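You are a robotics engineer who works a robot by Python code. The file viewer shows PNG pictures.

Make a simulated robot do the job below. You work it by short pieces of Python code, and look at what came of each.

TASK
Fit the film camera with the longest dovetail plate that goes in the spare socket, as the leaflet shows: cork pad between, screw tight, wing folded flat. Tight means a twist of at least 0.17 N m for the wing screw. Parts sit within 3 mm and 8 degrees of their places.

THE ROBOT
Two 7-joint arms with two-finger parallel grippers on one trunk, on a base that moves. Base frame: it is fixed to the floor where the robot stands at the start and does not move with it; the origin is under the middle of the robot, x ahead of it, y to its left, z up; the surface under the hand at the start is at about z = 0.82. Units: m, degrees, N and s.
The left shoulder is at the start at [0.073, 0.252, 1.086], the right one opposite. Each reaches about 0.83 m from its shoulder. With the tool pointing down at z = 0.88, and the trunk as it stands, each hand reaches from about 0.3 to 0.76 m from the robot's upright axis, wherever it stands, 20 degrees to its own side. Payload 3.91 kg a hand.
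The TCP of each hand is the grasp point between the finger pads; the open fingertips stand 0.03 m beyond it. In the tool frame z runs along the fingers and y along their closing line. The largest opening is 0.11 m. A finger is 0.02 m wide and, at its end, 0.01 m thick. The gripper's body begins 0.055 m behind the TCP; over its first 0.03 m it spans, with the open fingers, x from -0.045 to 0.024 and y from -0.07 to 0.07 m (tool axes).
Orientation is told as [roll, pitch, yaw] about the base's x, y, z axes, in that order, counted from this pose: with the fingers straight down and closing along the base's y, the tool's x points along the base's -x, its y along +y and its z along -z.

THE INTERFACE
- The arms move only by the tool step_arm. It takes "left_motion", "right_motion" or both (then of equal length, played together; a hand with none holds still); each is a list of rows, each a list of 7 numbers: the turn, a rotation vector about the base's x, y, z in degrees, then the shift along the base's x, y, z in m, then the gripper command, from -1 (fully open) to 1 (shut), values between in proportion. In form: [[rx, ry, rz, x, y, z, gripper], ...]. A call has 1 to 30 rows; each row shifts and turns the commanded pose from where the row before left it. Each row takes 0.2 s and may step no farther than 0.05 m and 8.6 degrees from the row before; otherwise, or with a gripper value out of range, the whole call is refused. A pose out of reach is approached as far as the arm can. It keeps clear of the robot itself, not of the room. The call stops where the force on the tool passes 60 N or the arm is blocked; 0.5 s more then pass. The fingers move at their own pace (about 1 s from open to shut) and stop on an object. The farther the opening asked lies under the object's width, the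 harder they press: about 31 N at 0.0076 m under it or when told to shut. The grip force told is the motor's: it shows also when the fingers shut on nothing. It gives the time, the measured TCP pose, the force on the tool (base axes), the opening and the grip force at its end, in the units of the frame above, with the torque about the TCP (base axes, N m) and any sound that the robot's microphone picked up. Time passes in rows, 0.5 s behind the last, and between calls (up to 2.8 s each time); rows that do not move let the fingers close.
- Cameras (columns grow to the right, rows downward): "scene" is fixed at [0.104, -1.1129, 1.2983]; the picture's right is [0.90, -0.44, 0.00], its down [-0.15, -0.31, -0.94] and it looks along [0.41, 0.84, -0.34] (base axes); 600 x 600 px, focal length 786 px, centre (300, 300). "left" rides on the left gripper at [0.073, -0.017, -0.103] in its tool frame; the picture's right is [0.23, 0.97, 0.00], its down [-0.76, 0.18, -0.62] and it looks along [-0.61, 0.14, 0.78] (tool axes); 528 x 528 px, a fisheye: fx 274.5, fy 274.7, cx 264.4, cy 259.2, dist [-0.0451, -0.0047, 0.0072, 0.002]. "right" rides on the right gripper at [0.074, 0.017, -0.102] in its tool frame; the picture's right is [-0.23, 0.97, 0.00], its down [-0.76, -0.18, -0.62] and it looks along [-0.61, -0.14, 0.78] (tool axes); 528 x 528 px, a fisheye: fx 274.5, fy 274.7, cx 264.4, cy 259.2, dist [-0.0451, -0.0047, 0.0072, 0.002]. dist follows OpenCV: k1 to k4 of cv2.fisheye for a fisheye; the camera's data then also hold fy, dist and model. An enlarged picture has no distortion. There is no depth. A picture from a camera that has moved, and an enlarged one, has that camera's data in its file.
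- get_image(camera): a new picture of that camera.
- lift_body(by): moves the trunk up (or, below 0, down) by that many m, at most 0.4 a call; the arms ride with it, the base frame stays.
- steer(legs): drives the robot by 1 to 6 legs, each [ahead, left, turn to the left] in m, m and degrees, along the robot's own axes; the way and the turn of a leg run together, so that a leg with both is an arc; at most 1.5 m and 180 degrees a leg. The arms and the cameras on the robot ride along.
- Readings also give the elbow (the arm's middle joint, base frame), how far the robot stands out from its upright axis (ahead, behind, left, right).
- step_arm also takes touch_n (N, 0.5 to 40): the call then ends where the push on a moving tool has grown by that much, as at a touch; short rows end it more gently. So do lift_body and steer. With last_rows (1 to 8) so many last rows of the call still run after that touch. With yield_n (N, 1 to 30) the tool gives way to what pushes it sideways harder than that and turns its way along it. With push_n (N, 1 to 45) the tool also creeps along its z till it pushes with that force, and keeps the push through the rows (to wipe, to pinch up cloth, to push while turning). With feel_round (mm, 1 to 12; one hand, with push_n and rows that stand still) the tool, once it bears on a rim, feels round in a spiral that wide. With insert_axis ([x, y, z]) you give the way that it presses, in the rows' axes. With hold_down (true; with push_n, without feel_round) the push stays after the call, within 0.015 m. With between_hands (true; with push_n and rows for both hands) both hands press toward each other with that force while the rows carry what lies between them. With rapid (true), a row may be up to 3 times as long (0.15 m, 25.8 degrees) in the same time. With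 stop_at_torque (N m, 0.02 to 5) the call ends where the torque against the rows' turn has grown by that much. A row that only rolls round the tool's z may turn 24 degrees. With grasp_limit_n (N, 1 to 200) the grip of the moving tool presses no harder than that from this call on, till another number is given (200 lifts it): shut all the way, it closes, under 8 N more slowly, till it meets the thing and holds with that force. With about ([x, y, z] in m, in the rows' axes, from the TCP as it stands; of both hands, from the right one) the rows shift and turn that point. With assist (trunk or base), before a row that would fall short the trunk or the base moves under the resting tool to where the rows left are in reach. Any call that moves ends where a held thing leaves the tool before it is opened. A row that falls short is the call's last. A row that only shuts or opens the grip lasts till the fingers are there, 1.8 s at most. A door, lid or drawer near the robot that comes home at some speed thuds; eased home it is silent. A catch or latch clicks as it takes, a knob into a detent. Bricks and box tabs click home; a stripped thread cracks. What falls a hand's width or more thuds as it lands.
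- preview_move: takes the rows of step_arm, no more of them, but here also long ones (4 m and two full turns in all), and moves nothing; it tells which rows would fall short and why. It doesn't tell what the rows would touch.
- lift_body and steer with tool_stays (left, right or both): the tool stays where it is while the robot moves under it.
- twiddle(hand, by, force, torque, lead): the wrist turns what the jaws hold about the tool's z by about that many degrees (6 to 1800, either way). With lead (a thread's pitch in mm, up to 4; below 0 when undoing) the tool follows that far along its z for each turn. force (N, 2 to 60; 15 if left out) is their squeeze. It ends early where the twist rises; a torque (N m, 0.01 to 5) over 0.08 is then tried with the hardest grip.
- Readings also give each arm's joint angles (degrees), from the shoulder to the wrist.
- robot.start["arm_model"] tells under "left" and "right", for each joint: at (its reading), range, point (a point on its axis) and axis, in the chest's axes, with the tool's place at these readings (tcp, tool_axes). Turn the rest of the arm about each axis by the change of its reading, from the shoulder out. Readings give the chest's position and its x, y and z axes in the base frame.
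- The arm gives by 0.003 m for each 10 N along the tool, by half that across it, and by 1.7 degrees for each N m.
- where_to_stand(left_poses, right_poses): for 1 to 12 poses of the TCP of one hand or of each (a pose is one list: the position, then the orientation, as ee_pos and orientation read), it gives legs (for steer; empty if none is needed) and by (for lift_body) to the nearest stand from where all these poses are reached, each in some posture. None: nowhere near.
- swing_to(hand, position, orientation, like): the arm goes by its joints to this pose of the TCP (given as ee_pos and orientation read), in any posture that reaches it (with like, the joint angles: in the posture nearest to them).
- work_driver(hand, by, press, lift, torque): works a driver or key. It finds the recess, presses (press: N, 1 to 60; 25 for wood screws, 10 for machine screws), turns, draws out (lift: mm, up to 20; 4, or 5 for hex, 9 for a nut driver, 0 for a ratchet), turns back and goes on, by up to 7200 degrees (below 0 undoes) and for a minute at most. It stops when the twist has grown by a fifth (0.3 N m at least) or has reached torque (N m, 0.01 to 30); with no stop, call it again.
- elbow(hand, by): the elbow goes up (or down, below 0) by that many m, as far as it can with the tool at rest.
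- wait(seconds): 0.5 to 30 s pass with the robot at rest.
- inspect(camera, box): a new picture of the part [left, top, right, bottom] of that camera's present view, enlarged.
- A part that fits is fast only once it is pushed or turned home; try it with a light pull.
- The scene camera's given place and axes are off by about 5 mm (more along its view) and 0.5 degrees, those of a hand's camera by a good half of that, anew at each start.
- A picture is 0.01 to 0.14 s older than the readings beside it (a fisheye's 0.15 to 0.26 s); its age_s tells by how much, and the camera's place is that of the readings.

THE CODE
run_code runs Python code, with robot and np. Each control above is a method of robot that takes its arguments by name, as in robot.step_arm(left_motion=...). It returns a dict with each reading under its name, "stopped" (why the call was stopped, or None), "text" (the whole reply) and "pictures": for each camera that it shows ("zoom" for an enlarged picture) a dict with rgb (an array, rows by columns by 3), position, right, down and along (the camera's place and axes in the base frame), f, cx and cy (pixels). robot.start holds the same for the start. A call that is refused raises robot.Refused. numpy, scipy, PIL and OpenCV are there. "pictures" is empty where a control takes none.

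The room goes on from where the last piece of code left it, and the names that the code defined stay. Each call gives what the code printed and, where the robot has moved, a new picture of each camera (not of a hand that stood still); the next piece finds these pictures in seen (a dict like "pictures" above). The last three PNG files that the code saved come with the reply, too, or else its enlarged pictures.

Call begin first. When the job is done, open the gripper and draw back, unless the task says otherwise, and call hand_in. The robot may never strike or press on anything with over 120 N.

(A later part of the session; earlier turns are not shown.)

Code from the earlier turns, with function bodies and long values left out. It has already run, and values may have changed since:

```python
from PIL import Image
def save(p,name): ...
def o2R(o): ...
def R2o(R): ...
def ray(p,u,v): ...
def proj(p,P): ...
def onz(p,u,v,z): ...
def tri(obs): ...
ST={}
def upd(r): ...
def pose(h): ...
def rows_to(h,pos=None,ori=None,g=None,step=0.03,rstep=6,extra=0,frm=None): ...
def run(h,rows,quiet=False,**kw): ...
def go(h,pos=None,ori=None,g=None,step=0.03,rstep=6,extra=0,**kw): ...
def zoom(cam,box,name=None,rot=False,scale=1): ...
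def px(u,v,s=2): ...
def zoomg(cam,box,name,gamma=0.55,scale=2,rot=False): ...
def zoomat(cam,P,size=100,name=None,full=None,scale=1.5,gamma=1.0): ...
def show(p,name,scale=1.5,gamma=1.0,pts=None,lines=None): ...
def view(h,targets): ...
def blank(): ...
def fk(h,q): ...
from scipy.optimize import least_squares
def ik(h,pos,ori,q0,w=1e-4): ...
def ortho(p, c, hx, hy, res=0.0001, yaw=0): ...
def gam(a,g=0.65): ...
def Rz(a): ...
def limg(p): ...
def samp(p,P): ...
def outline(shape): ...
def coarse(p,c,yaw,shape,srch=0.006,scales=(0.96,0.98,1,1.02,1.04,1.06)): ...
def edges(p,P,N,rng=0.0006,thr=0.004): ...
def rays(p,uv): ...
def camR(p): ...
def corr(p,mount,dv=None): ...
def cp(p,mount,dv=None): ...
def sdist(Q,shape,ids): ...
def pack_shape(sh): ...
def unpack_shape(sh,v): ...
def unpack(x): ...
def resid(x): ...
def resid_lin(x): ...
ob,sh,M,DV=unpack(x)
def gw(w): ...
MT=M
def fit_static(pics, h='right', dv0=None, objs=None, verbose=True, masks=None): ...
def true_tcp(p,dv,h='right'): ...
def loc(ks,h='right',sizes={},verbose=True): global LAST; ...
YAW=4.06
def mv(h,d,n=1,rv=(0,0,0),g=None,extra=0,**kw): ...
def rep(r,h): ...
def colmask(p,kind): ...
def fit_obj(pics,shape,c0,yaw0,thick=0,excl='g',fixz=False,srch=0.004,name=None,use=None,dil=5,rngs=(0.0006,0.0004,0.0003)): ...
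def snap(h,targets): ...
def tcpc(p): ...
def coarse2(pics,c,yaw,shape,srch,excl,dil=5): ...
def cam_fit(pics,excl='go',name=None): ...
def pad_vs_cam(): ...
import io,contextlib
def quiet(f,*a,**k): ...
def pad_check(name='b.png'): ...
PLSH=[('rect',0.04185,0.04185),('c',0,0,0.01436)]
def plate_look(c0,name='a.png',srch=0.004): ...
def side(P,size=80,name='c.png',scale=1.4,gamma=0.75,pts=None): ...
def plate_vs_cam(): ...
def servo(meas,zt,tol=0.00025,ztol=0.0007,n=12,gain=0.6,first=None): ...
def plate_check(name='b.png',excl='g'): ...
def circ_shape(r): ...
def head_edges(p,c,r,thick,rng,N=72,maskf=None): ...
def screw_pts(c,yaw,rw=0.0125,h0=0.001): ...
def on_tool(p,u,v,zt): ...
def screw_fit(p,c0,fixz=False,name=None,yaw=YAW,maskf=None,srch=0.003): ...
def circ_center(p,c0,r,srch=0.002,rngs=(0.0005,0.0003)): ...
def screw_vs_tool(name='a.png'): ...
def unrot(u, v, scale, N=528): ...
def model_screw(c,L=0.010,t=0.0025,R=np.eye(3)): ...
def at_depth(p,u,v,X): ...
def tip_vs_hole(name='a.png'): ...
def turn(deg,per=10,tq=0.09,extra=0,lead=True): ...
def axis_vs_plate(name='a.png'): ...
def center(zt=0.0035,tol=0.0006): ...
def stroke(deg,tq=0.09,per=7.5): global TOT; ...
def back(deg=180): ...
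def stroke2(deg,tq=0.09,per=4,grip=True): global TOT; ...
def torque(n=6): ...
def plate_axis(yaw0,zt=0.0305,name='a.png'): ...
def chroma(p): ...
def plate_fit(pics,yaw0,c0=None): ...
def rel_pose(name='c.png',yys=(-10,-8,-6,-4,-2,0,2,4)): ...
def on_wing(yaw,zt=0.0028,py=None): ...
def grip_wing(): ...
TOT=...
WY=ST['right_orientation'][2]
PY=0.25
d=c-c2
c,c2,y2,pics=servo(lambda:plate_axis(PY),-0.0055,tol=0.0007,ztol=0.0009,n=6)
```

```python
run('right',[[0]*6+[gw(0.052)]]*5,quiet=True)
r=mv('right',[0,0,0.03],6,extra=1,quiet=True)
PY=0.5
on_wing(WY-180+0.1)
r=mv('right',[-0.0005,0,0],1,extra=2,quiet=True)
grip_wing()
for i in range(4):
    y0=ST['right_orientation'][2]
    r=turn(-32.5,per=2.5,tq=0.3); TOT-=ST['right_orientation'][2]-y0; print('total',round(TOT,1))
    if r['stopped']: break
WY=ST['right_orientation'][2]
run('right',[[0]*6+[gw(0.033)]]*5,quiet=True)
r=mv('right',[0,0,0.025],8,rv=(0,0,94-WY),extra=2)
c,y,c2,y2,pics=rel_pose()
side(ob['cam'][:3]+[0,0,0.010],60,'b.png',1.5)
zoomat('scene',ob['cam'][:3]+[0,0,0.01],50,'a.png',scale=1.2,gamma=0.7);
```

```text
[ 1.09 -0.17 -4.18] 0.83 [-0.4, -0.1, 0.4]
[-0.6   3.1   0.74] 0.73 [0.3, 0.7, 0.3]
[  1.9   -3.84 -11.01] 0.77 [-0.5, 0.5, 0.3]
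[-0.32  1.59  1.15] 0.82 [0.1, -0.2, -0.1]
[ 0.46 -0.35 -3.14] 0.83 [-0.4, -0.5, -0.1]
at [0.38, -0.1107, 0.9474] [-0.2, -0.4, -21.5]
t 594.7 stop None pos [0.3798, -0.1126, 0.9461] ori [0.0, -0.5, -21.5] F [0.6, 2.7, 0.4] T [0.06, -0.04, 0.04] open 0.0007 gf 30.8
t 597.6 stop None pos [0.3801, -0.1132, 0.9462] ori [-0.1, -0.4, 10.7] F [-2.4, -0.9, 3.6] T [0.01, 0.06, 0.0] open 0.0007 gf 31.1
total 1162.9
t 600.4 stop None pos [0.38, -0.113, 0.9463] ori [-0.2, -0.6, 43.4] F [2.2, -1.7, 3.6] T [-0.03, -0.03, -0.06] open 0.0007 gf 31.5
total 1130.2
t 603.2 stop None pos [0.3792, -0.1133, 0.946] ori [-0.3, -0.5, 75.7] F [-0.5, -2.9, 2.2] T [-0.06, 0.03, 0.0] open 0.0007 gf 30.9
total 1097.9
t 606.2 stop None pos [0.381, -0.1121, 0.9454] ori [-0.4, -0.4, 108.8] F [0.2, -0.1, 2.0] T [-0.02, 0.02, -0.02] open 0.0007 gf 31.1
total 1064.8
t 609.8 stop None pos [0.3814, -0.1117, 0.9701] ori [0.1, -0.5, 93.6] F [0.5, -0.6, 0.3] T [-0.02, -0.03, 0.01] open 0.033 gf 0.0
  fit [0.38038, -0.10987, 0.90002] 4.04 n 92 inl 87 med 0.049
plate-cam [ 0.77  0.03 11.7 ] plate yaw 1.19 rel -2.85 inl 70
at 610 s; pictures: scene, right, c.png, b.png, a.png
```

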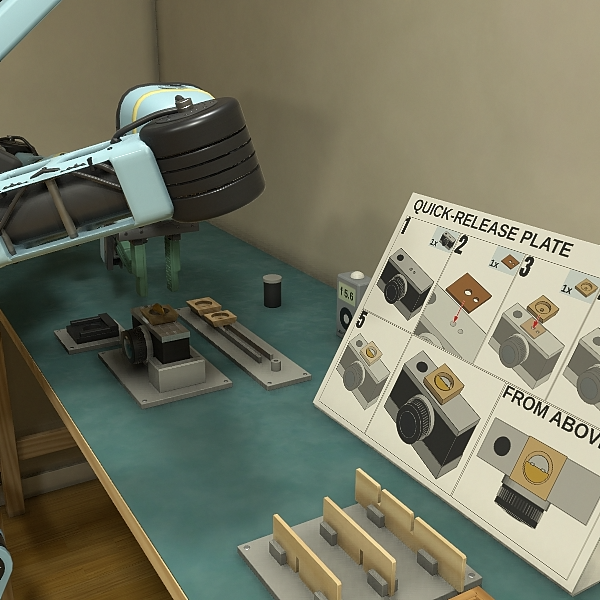

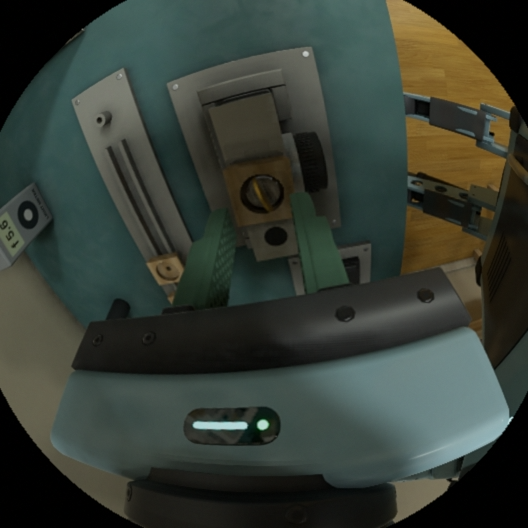

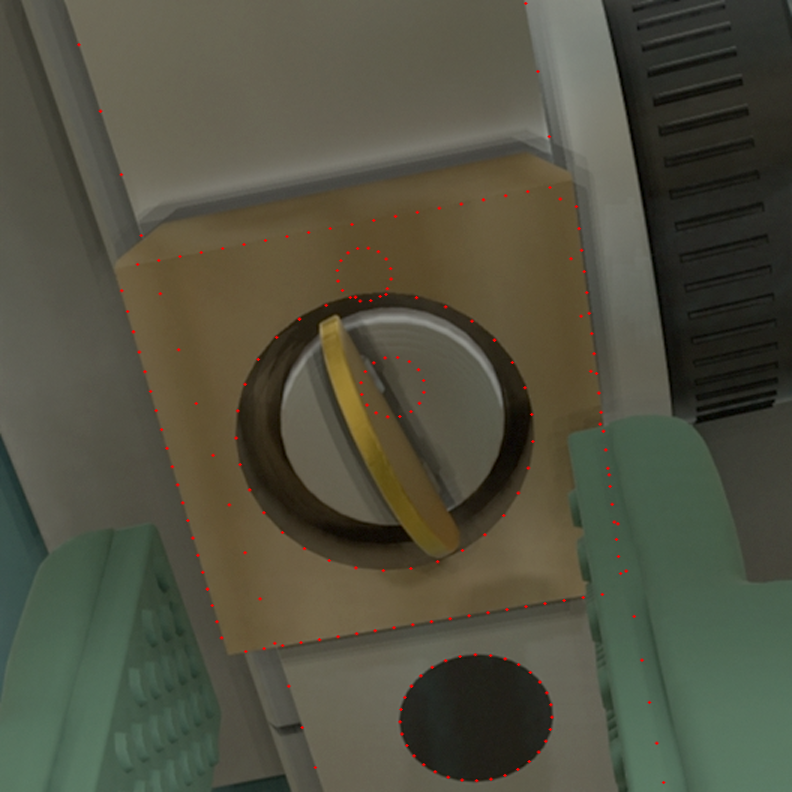

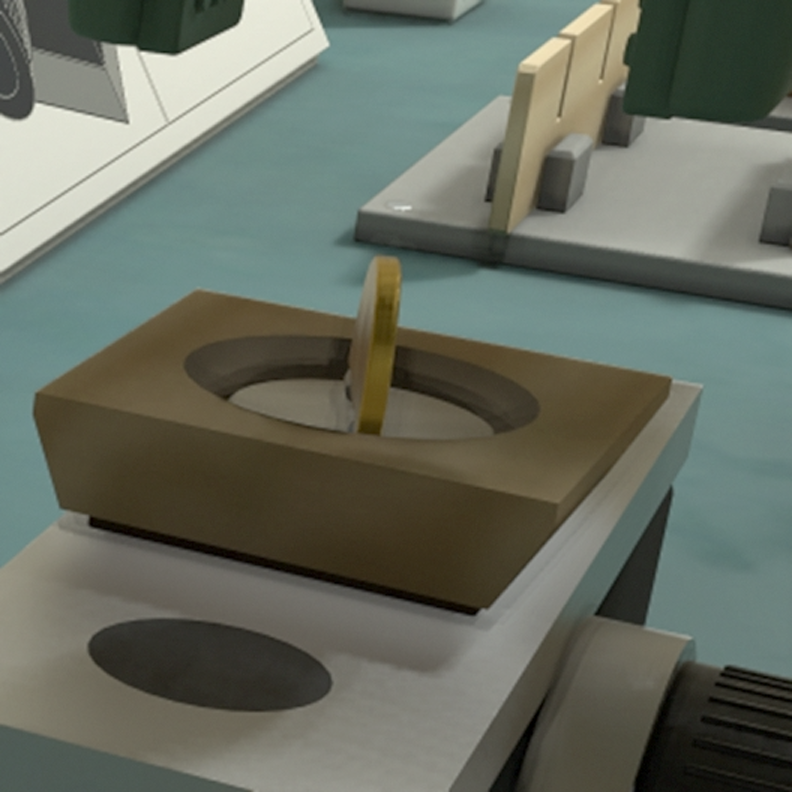

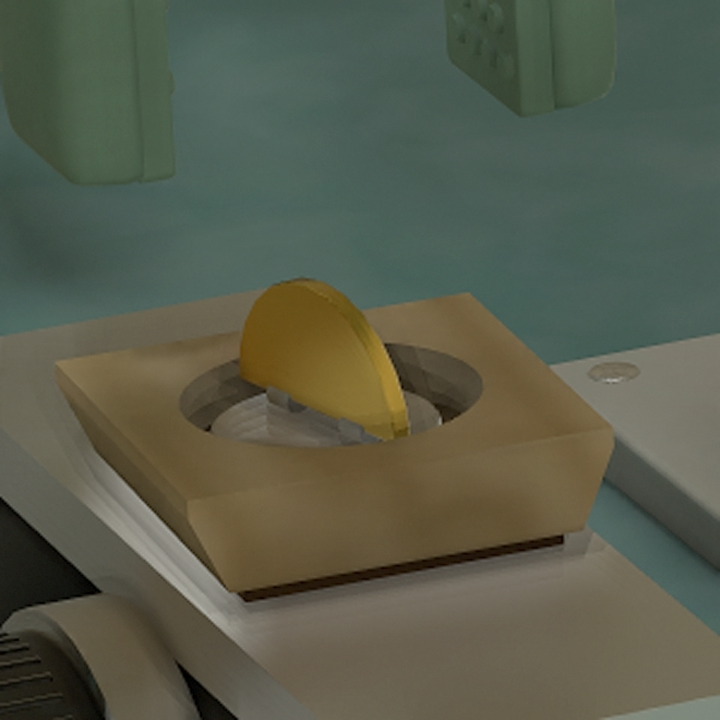

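```python
def plate_fit(pics,yaw0,c0=None):
    c0=ob['cam'][:3]+[0,0,0.0117]; q=[chroma(pics[0])]; best=None
    o=q[0]['position']
    def use(pts,ids):
        # leave out edges whose side face is seen
        oo=Rz(yaw0).T@(o-c0); bad=np.zeros(len(ids),bool)
        for k,n in enumerate(((1,0),(0,1),(-1,0),(0,-1))):
            if oo[:2]@n>0.021: bad|=(ids[:,0]==0)&(ids[:,1]==k)
        return ~bad
    for dz in (-0.0015,0,0.0015):
        c2=coarse2(q,c0+[0,0,dz],yaw0,PLSH,0.003,'g')
        f=io.StringIO()
        with contextlib.redirect_stdout(f): c2,y2=fit_obj(q,PLSH,c2,yaw0,dil=3,srch=0,rngs=(0.0006,0.0004,0.0003),use=use)
        s=f.getvalue(); n=int(s.split('inl')[1].split()[0]); med=float(s.split('med')[1])
        sc=n-100*med-(abs(c2[2]-c0[2])/0.0007)**2
        if best is None or sc>best[0]: best=(sc,c2,y2,s)
    print(best[3].rstrip()); c2=best[1]
    zc=np.clip(c2[2],c0[2]-0.0018,c0[2]+0.0018); c2=o+(c2-o)*(zc-o[2])/(c2[2]-o[2])
    return c2,best[2]
PY=1.2
r=go('right',[0.381,-0.111,0.968],[0,0,PY],g=gw(0.052),rstep=8,extra=2)
c,c2,y2,pics=plate_axis(PY); d=c-c2
r=mv('right',[d[0],d[1],d[2]+0.001],6,extra=2)
c,c2,y2,pics=servo(lambda:plate_axis(PY),-0.0055,tol=0.0007,ztol=0.0009,n=6)
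print(ST['right_ee_pos'])
r=mv('right',[0,0,0],1,g=1,extra=7,grasp_limit_n=20)
for i in range(4):
    r=mv('right',[-0.0002,0,0],4,rv=(0,0,1.8),extra=2,stop_at_torque=0.3)
    if r['stopped']: break
rel_pose(yys=(-2,0,2,4,6))
side(ob['cam'][:3]+[0,0,0.010],60,'b.png',1.5)
zoomat('scene',ob['cam'][:3]+[0,0,0.01],50,'a.png',scale=1.2,gamma=0.7);
```

```text
t 613.2 stop None pos [0.3804, -0.1113, 0.9684] ori [-0.2, -0.2, 1.4] F [-0.2, -0.2, 0.0] T [-0.05, 0.02, 0.0] open 0.0517 gf 0.1
  fit [0.38053, -0.11131, 0.91167] 1.56 n 69 inl 48 med 0.074
plate-tips [  0.69  -0.42 -25.34] plate yaw 1.56 [-0.09 -0.    1.46] [0.3804, -0.1115, 0.9683]
t 615.4 stop None pos [0.38, -0.11, 0.9432] ori [0.1, -0.1, 1.5] F [-0.2, -0.9, 0.0] T [0.01, 0.04, -0.02] open 0.0517 gf 0.1
[ 1.55 -0.55  4.44] 1.48 [0.1, -0.7, 0.2]
[-0.12  0.31  5.24] 1.49 [0.0, 0.3, 0.7]
[0.3806, -0.1119, 0.936]
t 621.7 stop None pos [0.3806, -0.112, 0.9361] ori [-0.4, 0.2, 1.2] F [-0.1, 0.3, -1.1] T [-0.04, -0.04, 0.03] open 0.041 gf 17.9
t 623.0 stop None pos [0.3804, -0.1121, 0.9362] ori [-0.4, 0.2, 3.0] F [0.5, 1.5, 0.4] T [0.04, -0.02, -0.02] open 0.041 gf 16.7
t 624.3 stop None pos [0.3803, -0.112, 0.9361] ori [-0.4, 0.2, 4.7] F [1.1, 0.7, 0.3] T [0.04, -0.01, -0.02] open 0.041 gf 17.7
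t 625.6 stop None pos [0.3803, -0.1122, 0.936] ori [-0.2, 0.0, 6.3] F [0.7, 0.4, 0.3] T [-0.03, -0.01, -0.02] open 0.041 gf 17.7
t 627.0 stop None pos [0.3803, -0.1109, 0.9371] ori [-0.3, 0.2, 8.3] F [-0.6, -0.3, 0.3] T [-0.02, -0.01, -0.02] open 0.041 gf 17.7
  fit [0.38145, -0.1099, 0.89952] 4.21 n 85 inl 83 med 0.024
plate-cam [-0.82  0.4  11.7 ] plate yaw 8.31 rel 4.1 inl 41
at 628 s; pictures: scene, right, c.png, b.png, a.png
```

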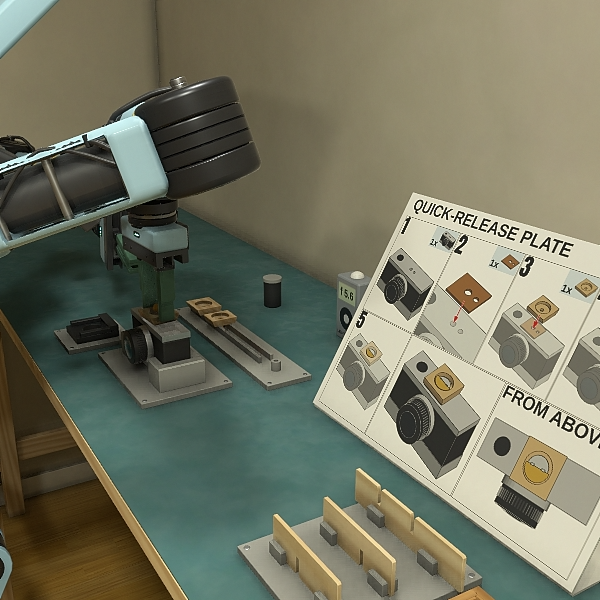

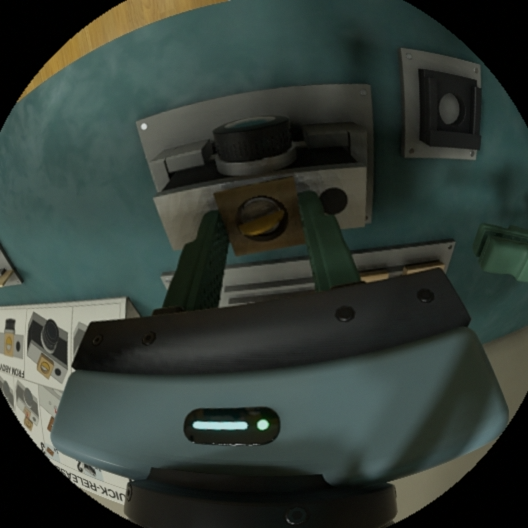

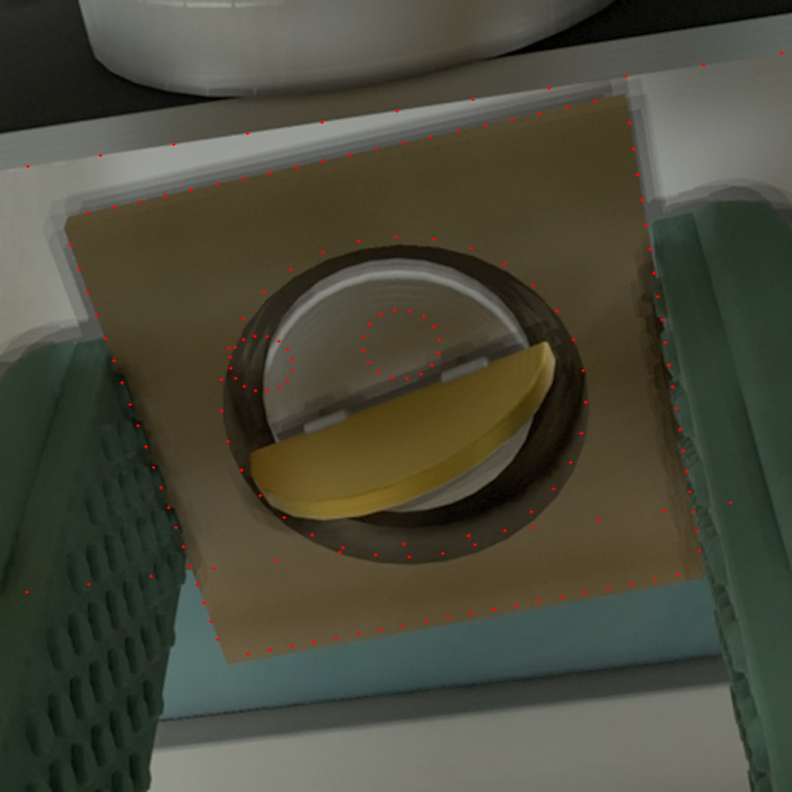

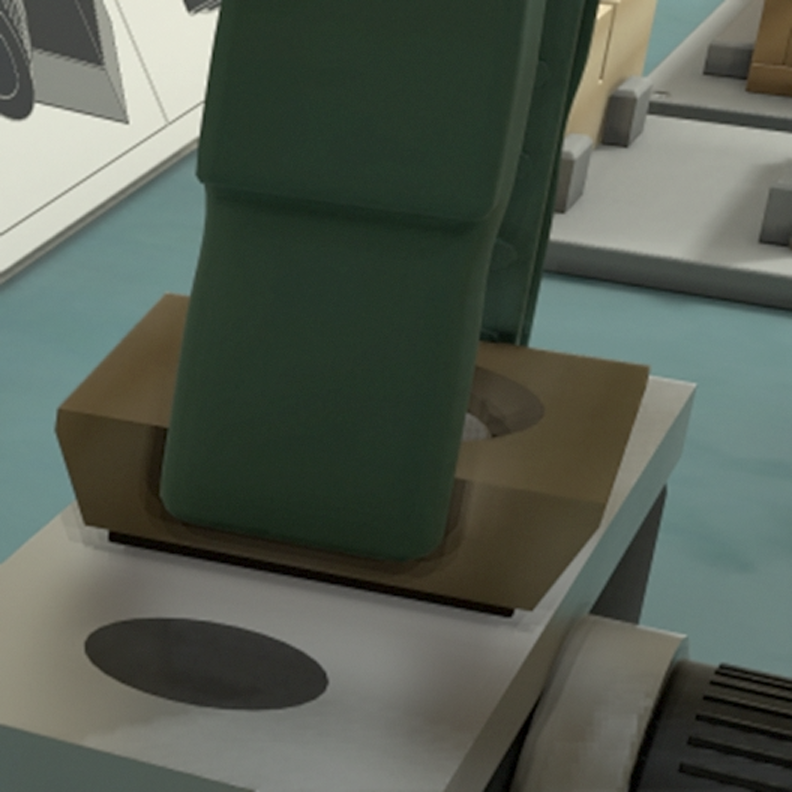

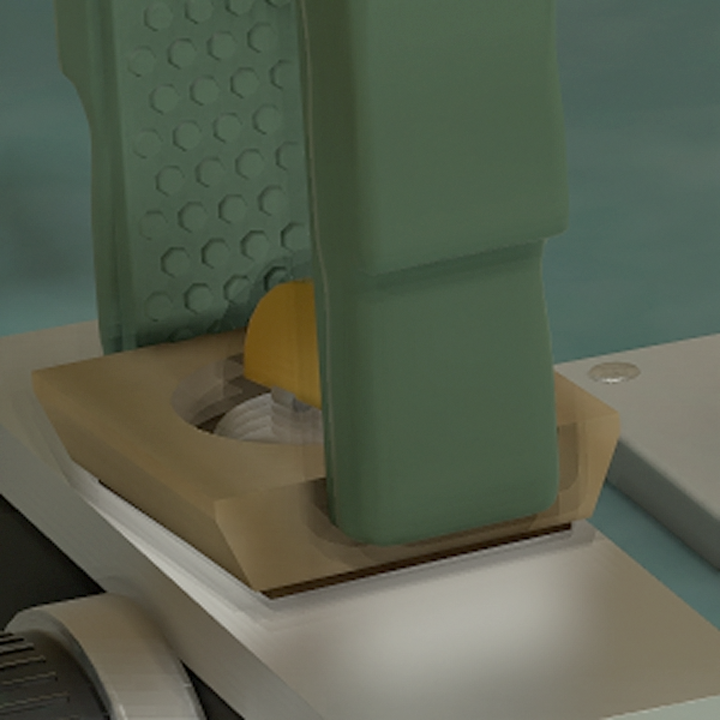

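```python
run('right',[[0]*6+[gw(0.052)]]*5,quiet=True)
r=mv('right',[0,0,0.035],7,extra=2)
c,y,c2,y2,pics=rel_pose(yys=(0,2,4,6))
def side_ortho(name='b.png'):
    q=cp(zoomat('left',ob['cam'][:3]+[0,0.02,0.002],70),MT['left'])
    s=zoomat('scene',ob['cam'][:3]+[0,-0.01,0.002],50)
    return q,s
q,s=side_ortho()
show(q,'b.png',2,0.55); Image.open('b.png').rotate(-90).save('b.png'); show(s,'a.png',1.6,0.6)
```

```text
t 630.8 stop None pos [0.3802, -0.1125, 0.9731] ori [-0.3, 0.1, 8.3] F [-1.0, -0.3, 0.4] T [0.01, 0.03, -0.04] open 0.0522 gf 0.0
  fit [0.3806, -0.11084, 0.89972] 4.27 n 120 inl 117 med 0.033
plate-cam [-0.75  0.52 11.7 ] plate yaw 8.54 rel 4.27 inl 52
at 631 s; pictures: scene, right, c.png, b.png, a.png
```

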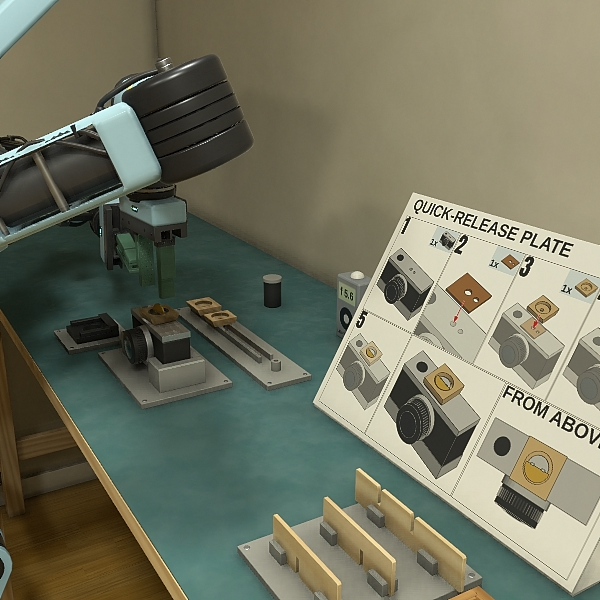

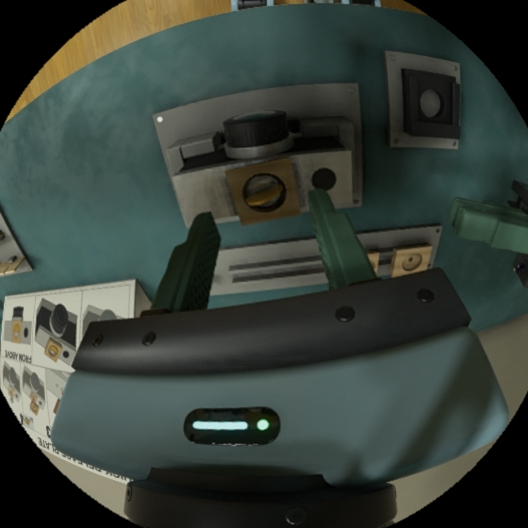

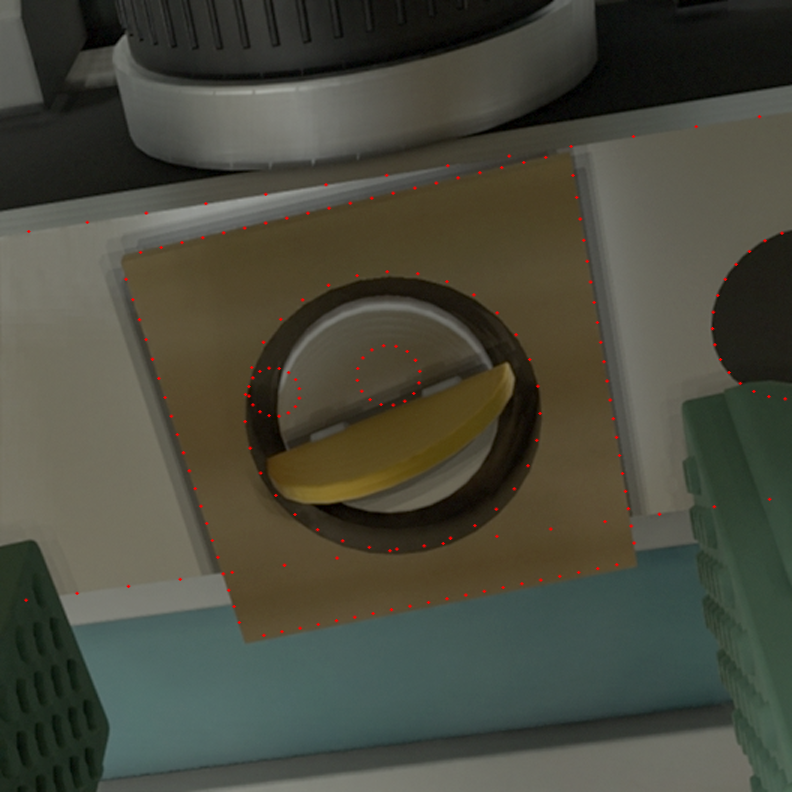

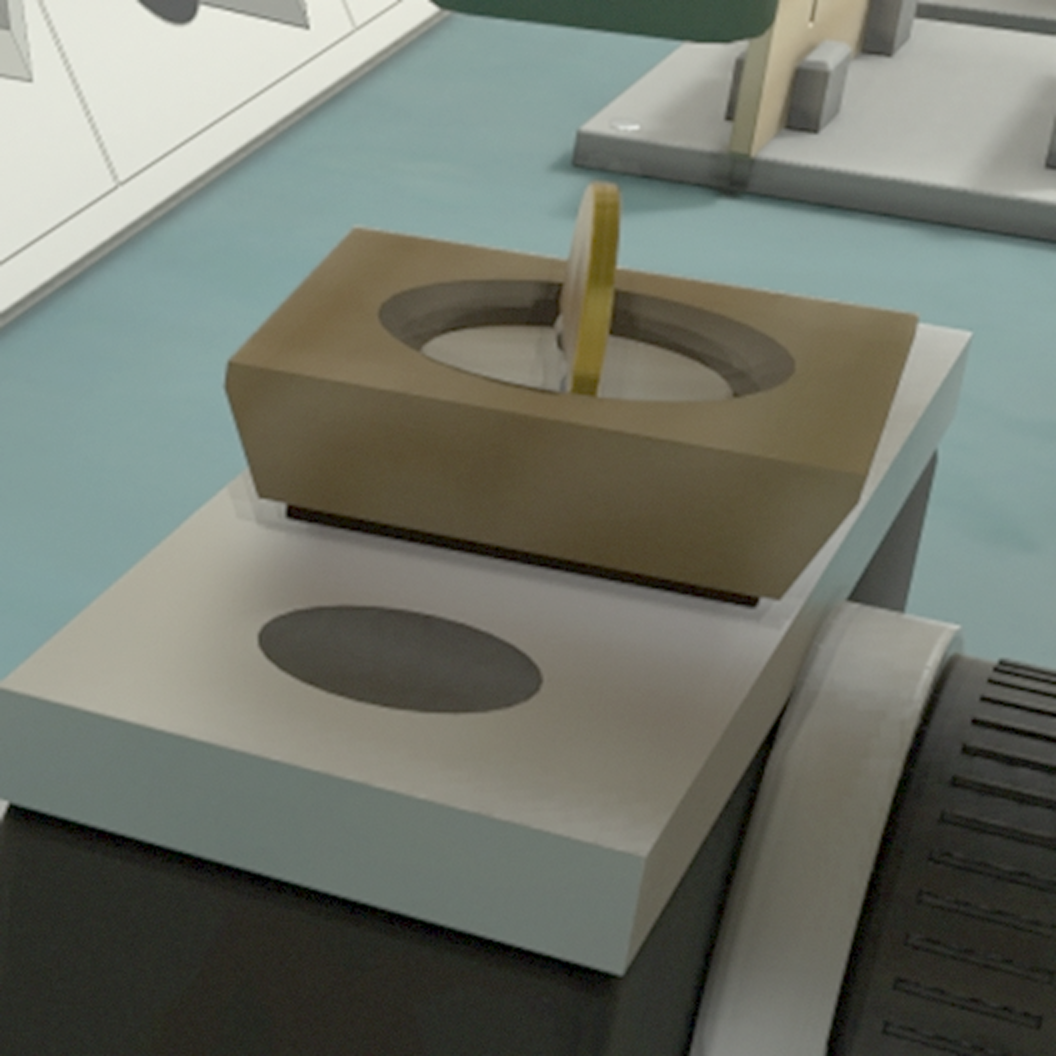

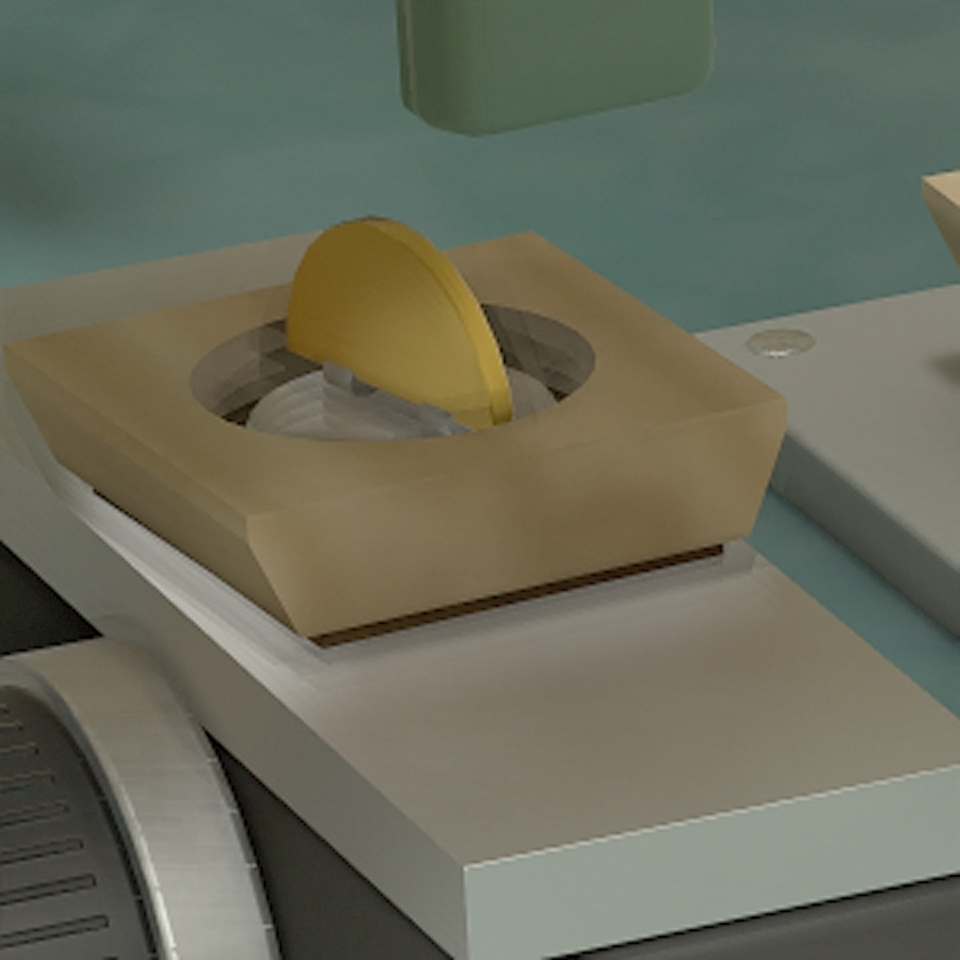

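```python
def pad_from_views(q,s,L,S,c,y,ls=2,ss=1.6):
    # L: pad +x corner, pad -x corner, camera near -x corner, camera far -x corner (left view, rotated picture)
    # S: pad -x corner, pad +x corner, camera near -x corner (scene)
    Rc=Rz(y); z=0.8997
    def anchor(p,uv,Xw):
        o,d=ray(p,*uv); e=o+d*((Xw-o)@d)-Xw; p2=dict(p); p2['position']=p['position']-e; return p2
    Xn=c+Rc@[-0.01995,0.0622,0]; Xf=c+Rc@[-0.01995,-0.0622,0]; Xn[2]=Xf[2]=z; cc=np.r_[c[:2],z]
    qn=anchor(q,unrot(*L[2],ls),Xn); qf=anchor(q,unrot(*L[3],ls),Xf); q2=dict(q); q2['position']=0.65*qn['position']+0.35*qf['position']
    s2=anchor(s,px(*S[2],ss),Xf)
    loc_=lambda p,uv:(Rc.T@(onz(p,*uv,z)-cc))[:2]*1000
    A=[loc_(q2,unrot(*L[0],ls)),loc_(q2,unrot(*L[1],ls)),loc_(s2,px(*S[0],ss)),loc_(s2,px(*S[1],ss))]
    print(np.round(A,1))
    K=np.array([[16,19],[-16,19],[-16,-19],[16,-19]],float); obs=[(q2,unrot(*L[0],ls)),(q2,unrot(*L[1],ls)),(s2,px(*S[0],ss)),(s2,px(*S[1],ss))]
    def f(v):
        W=np.c_[K,np.zeros(4)]@Rz(v[2]).T+[v[0],v[1],0]; W=W/1000@Rc.T+cc
        return np.concatenate([proj(p,w)[0]-uv for (p,uv),w in zip(obs,W)])
    r=least_squares(f,[0,0,0]); print('pad x,y,yaw',r.x.round(2),'res px',r.fun.round(1))
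pad_from_views(q,s,[(286,518),(758,606),(646,856),(972,334)],[(323,648),(723,554),(467,865)],c,y)
```

```text
[[ 14.2  19.9]
 [-17.5  16.5]
 [-14.3 -19.5]
 [ 17.1 -16.9]]
pad x,y,yaw [-0.26  0.38  4.84] res px [ 1.5  0.8  3.8 -0.6 -1.2  1.9  2.7  0.6]
at 631 s; pictures: none, as the robot has not moved
```

```python
PY=8.5
_pa=plate_axis
SOFF=np.array([0.0005,-0.0005,0])
def plate_axis(yaw0,zt=0.0305,name='a.png'):
    c2,tip,y2,pics=_pa(yaw0,zt,name); return c2+SOFF,tip,y2,pics
on_wing(WY,0.0035)
grip_wing()
y0=ST['right_orientation'][2]
r=turn(150,per=6,tq=0.15); TOT+=y0-ST['right_orientation'][2]; print('total',round(TOT,1))
WY=ST['right_orientation'][2]+180
back(); 
c,c2,y2,pics=servo(lambda:plate_axis(7.0),0.0028,tol=0.0006,ztol=0.0007,n=8); print('plate yaw',y2,ST['right_ee_pos'],ST['right_orientation'])
side(ob['cam'][:3]+[0,0,0.010],60,'b.png',1.5);
```

```text
[ 0.57 -0.68 -3.28] 8.39 [-0.3, 0.0, 0.6]
[-0.56  0.41 -3.45] 8.37 [-0.1, -0.2, -0.5]
[-0.57  0.44 -3.51] 8.45 [0.1, 0.1, 0.5]
[-0.11 -0.88 -3.55] 8.47 [-0.7, -0.4, 0.4]
[ 0.31 -0.02 -3.51] 8.51 [-0.1, 0.3, 0.5]
at [0.381, -0.1115, 0.9456] [-0.2, -0.1, 108.8]
t 648.5 stop None pos [0.3811, -0.1114, 0.9456] ori [-0.3, -0.1, 108.7] F [0.8, 0.3, 0.8] T [-0.01, -0.06, -0.03] open 0.0007 gf 31.0
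t 653.9 stop None pos [0.3814, -0.1116, 0.9452] ori [-0.2, -0.2, -41.1] F [-1.3, 0.0, -0.6] T [-0.01, 0.11, 0.04] open 0.0007 gf 31.2
total 1214.6
t 657.9 stop None pos [0.3798, -0.1112, 0.9488] ori [0.1, -0.1, 139.0] F [-0.9, -0.8, -0.8] T [-0.03, 0.01, 0.02] open 0.0328 gf 0.1
[-0.29  0.04 -2.27] 7.0 [0.0, -0.3, 0.4]
plate yaw 6.996061425987324 [0.3809, -0.1122, 0.9437] [0.1, -0.1, 138.9]
at 660 s; pictures: scene, right, a.png, b.png
```

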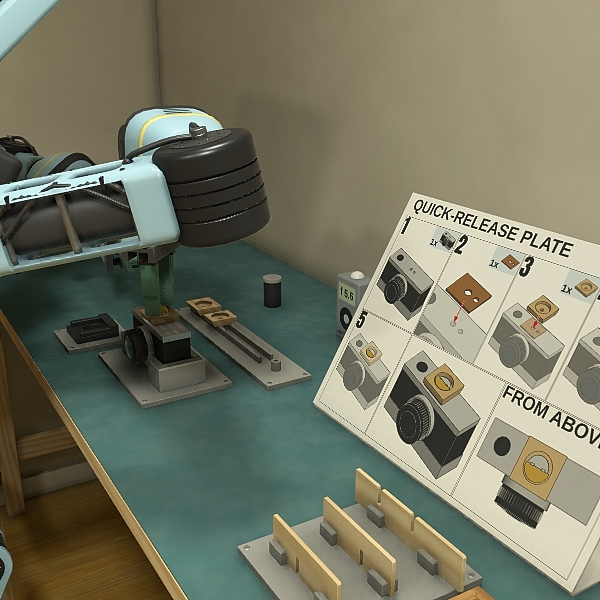

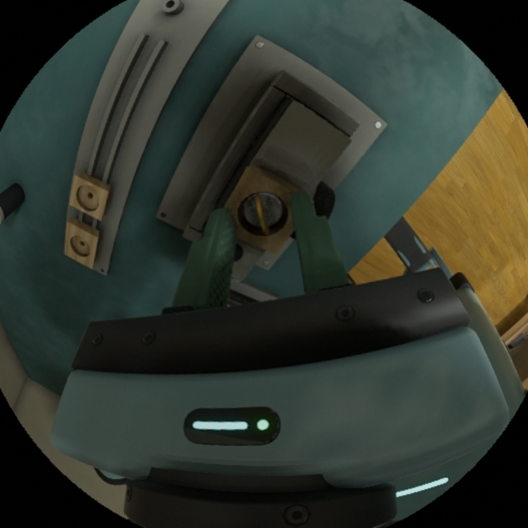

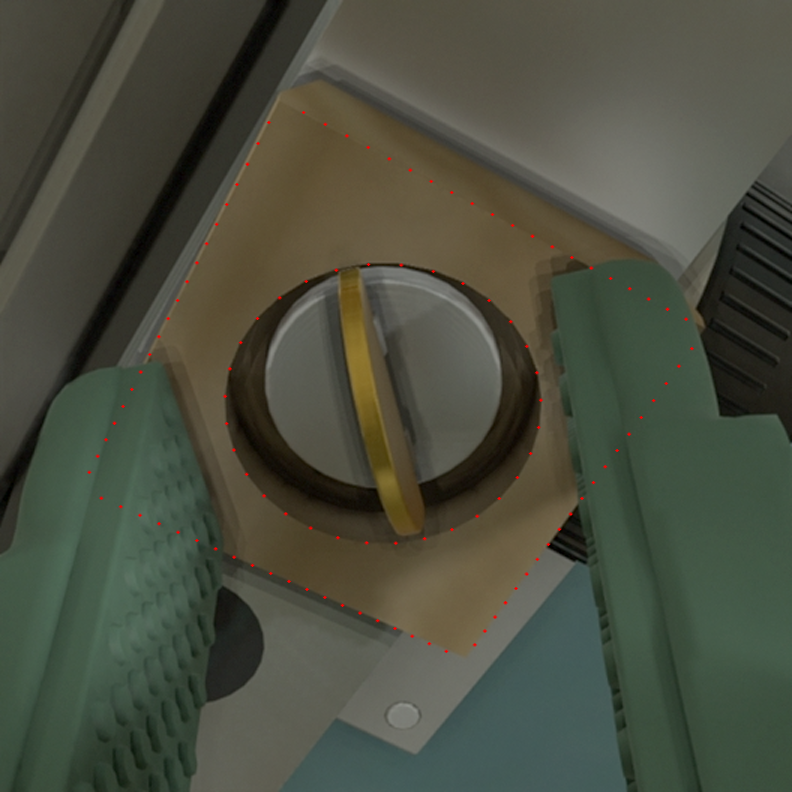

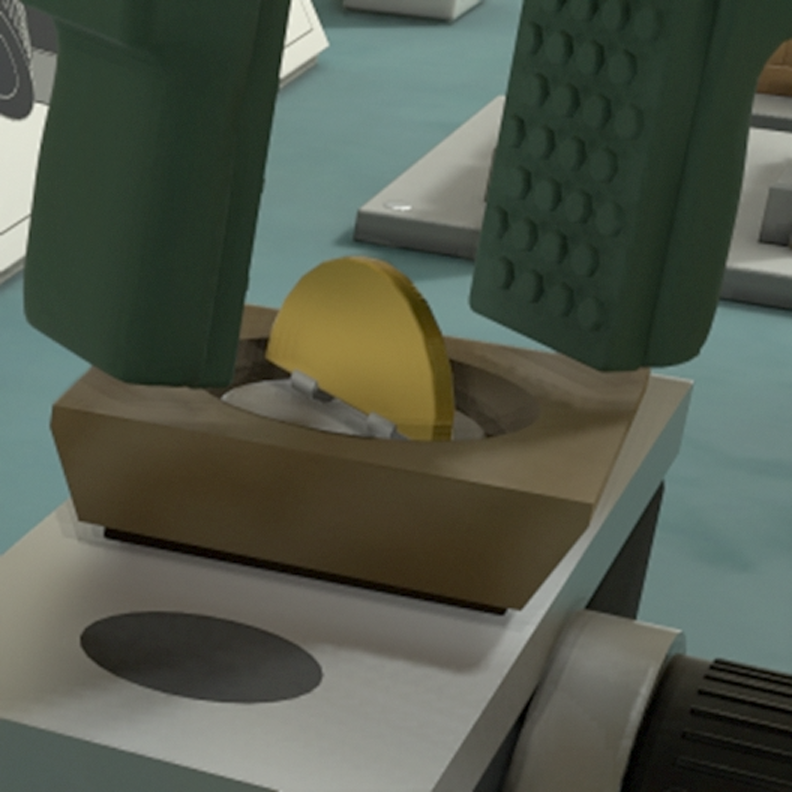

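```python
T0=torque(4)
grip_wing()
y0=ST['right_orientation'][2]
r=turn(135,per=5,tq=0.28); TOT+=y0-ST['right_orientation'][2]; print('total',round(TOT,1))
torque(3)
WY=ST['right_orientation'][2]
run('right',[[0]*6+[gw(0.033)]]*5,quiet=True)
r=mv('right',[0,0,0.025],8,rv=(0,0,94-WY),extra=2)
c,y,c2,y2,pics=rel_pose()
q,s=side_ortho()
show(q,'b.png',2,0.55); Image.open('b.png').rotate(-90).save('b.png'); show(s,'a.png',1.6,0.6)
```

```text
Tz [0.02 0.03 0.02 0.01] mean [0.015 0.005 0.02 ] F [ 0.7  0.4 -0. ] yaw 138.9 open 0.0328
t 665.0 stop None pos [0.3807, -0.1122, 0.9437] ori [0.1, -0.1, 139.0] F [-0.8, -1.0, -0.9] T [-0.01, 0.0, 0.01] open 0.0007 gf 31.1
t 672.2 stop stopped in row 20 (right hand): the torque grew by the amount asked; the commanded pose is now the measured one pos [0.3818, -0.1126, 0.9449] ori [0.3, -0.3, 45.6] F [-1.1, -1.1, -0.1] T [0.02, -0.03, 0.09] open 0.0011 gf 18.7
   >> stopped in row 20 (right hand): the torque grew by the amount asked; the commanded pose is now the measured one
total 1308.0
Tz [0.06 0.07 0.09] mean [ 0.03  -0.043  0.073] F [-0.8 -0.2 -0.3] yaw 45.7 open 0.0011
t 677.1 stop None pos [0.3817, -0.1117, 0.9698] ori [0.3, -0.4, 93.8] F [1.0, 0.2, 0.4] T [0.01, 0.0, 0.03] open 0.0332 gf 0.0
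  fit [0.37974, -0.11136, 0.90015] 3.6 n 95 inl 92 med 0.037
plate-cam [-0.41  0.46 11.7 ] plate yaw 2.49 rel -1.11 inl 86
at 678 s; pictures: scene, right, c.png, b.png, a.png
```

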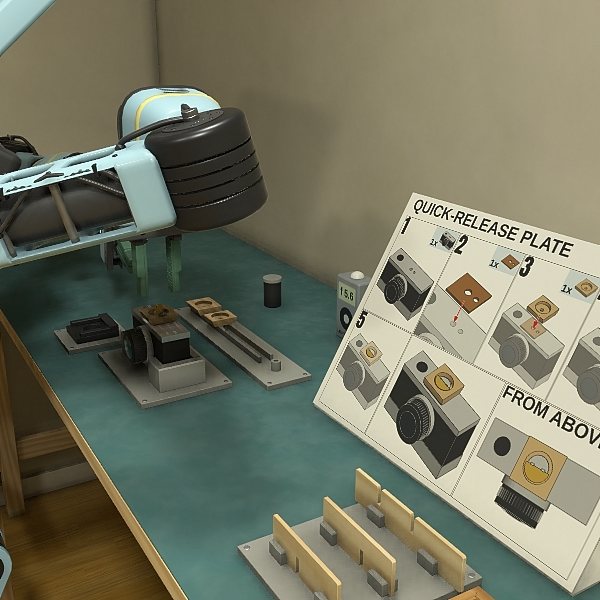

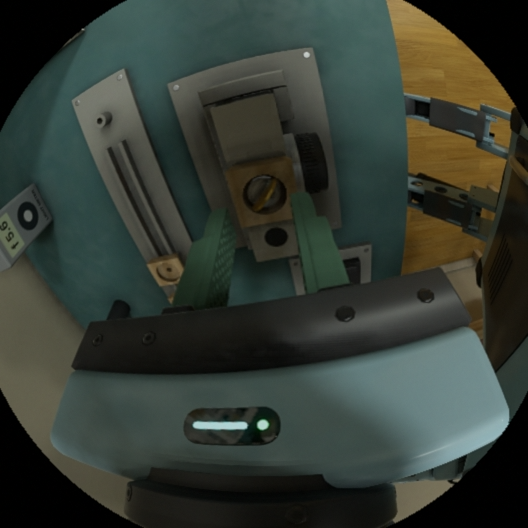

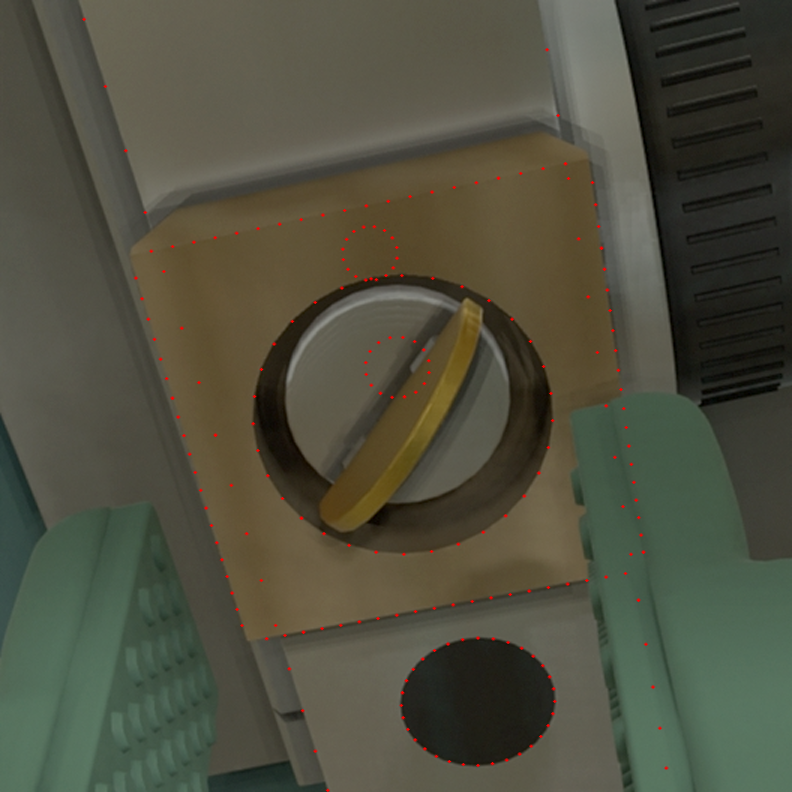

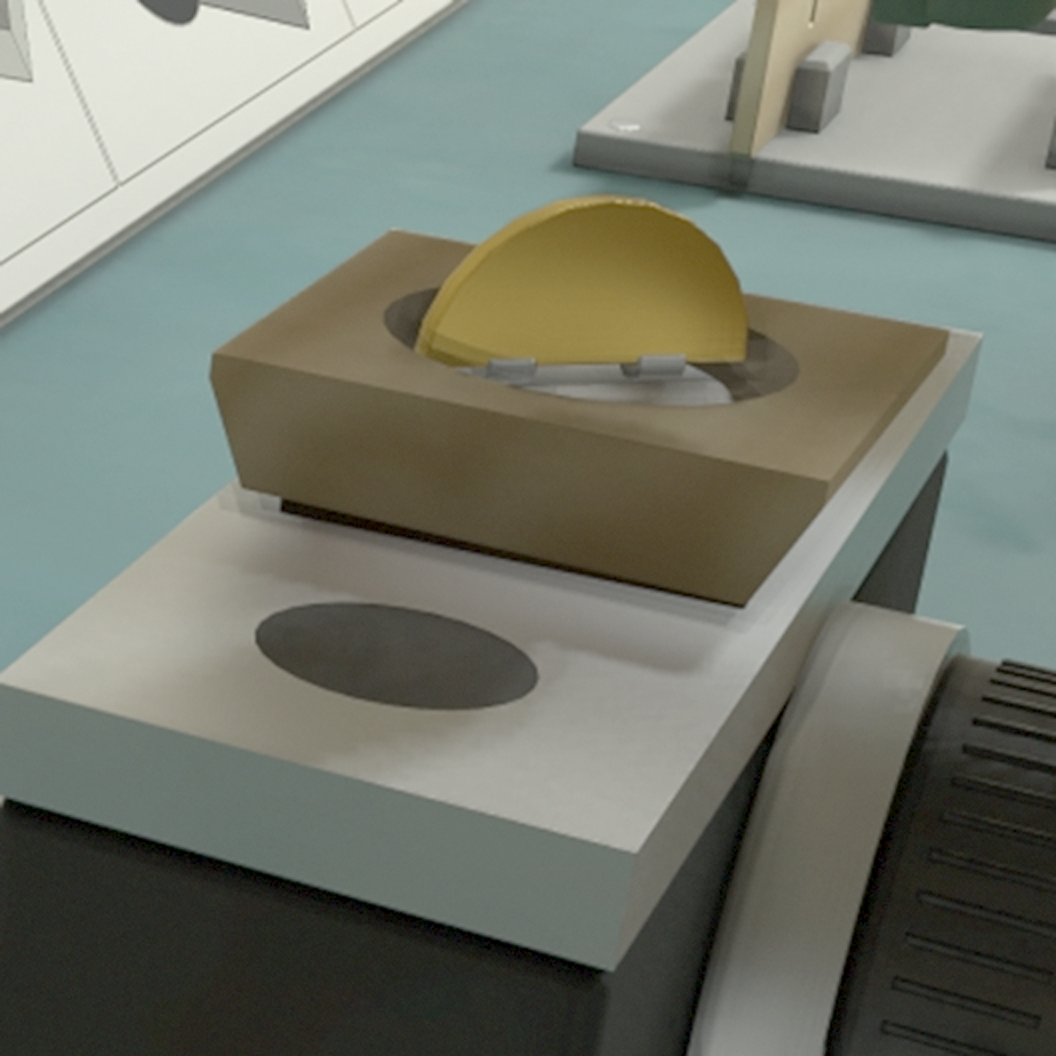

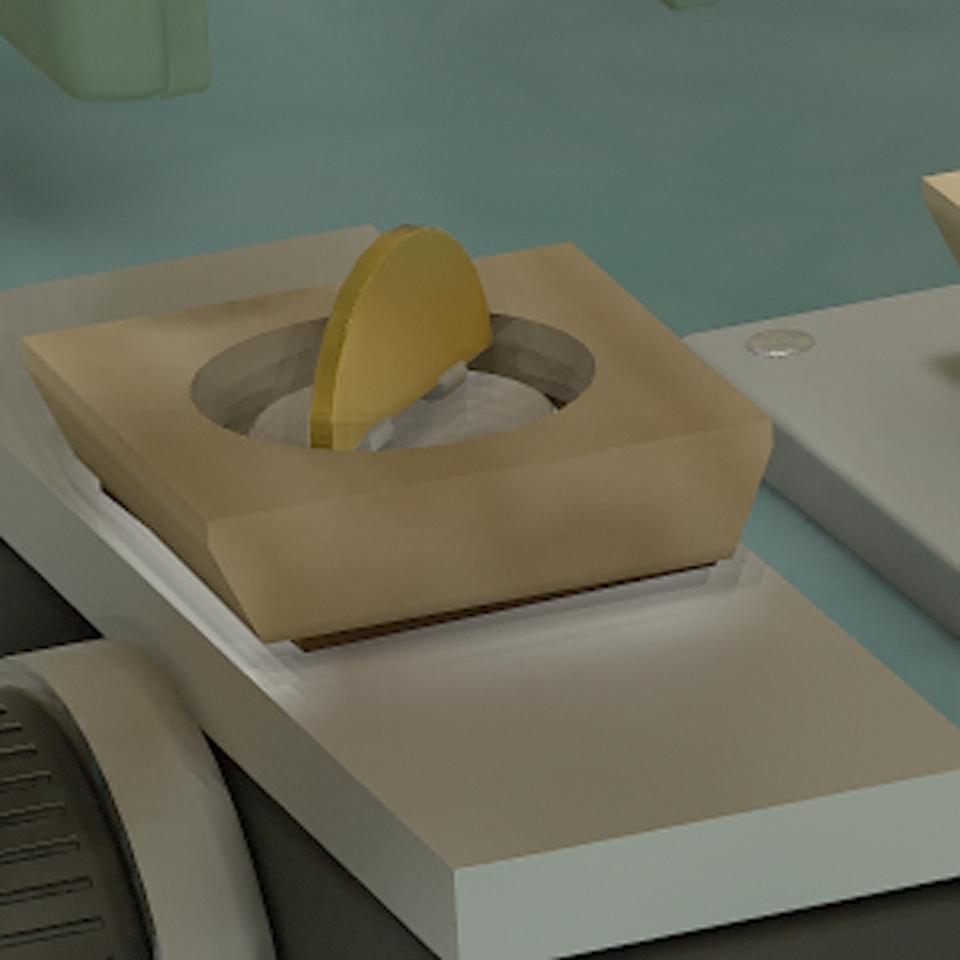

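```python
PY=2.5; SOFF=np.array([0.0004,-0.0004,0])
on_wing(WY,0.0025)
T0=torque(6)
grip_wing()
def plate_yaw_now(y0):
    pics=snap('right',[(ob['cam'][:3]+[0,0,0.0117],120)])
    c2,y2=quiet(plate_fit,pics,y0); show(pics[0],'a.png',1.5,0.7,pts=outline(PLSH)[0]@Rz(y2).T+c2); return y2
def nudge(deg,n=3,tq=0.5):
    global TOT,PY
    y0=ST['right_orientation'][2]
    r=mv('right',[0,0,0],n,rv=(0,0,-deg),stop_at_torque=tq); TOT+=y0-ST['right_orientation'][2]
    t=torque(5); PY=plate_yaw_now(PY-0.7); print('total',round(TOT,1),'plate yaw',round(PY,2)); return r,t
r,t=nudge(15)
if t<0.17 and not r['stopped'] and r['right_ft_torque'][2]<0.36: r,t=nudge(15)
side(ob['cam'][:3]+[0,0,0.010],60,'b.png',1.5);
```

```text
[-0.19  0.12 -3.73] 3.52 [0.0, 0.1, 0.6]
[ 0.02  0.25 -4.27] -926.96 [-0.2, 0.0, 0.5]
[-0.26  0.13 -2.58] 3.42 [-0.5, 0.2, -0.7]
at [0.3813, -0.1119, 0.9448] [-0.2, 0.2, 45.8]
Tz [ 0.    0.01  0.01  0.01 -0.01  0.01] mean [-0.005 -0.008  0.005] F [-0.2  0.2 -0.2] yaw 45.8 open 0.0332
t 693.3 stop None pos [0.3812, -0.1118, 0.9448] ori [-0.1, 0.2, 45.9] F [-0.5, -0.4, 0.2] T [0.0, 0.08, 0.06] open 0.0012 gf 31.3
t 694.6 stop None pos [0.3812, -0.1117, 0.9448] ori [0.0, 0.3, 31.3] F [1.1, 0.1, -0.1] T [-0.03, 0.15, 0.18] open 0.0011 gf 19.8
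Tz [0.17 0.18 0.12 0.11 0.06] mean [0.022 0.03  0.128] F [ 0.6 -0.5 -0.2] yaw 31.1 open 0.001
total 1322.6 plate yaw 0.66
t 698.4 stop None pos [0.3811, -0.1117, 0.9448] ori [-0.3, -0.1, 16.7] F [-0.1, 0.4, 1.2] T [0.0, -0.02, 0.41] open 0.0025 gf 21.4
Tz [0.39 0.34 0.25 0.23 0.23] mean [-0.006  0.032  0.288] F [ 0.  -0.1  0.4] yaw 16.4 open 0.0011
total 1337.0 plate yaw -1.01
at 701 s; pictures: scene, right, a.png, b.png
```

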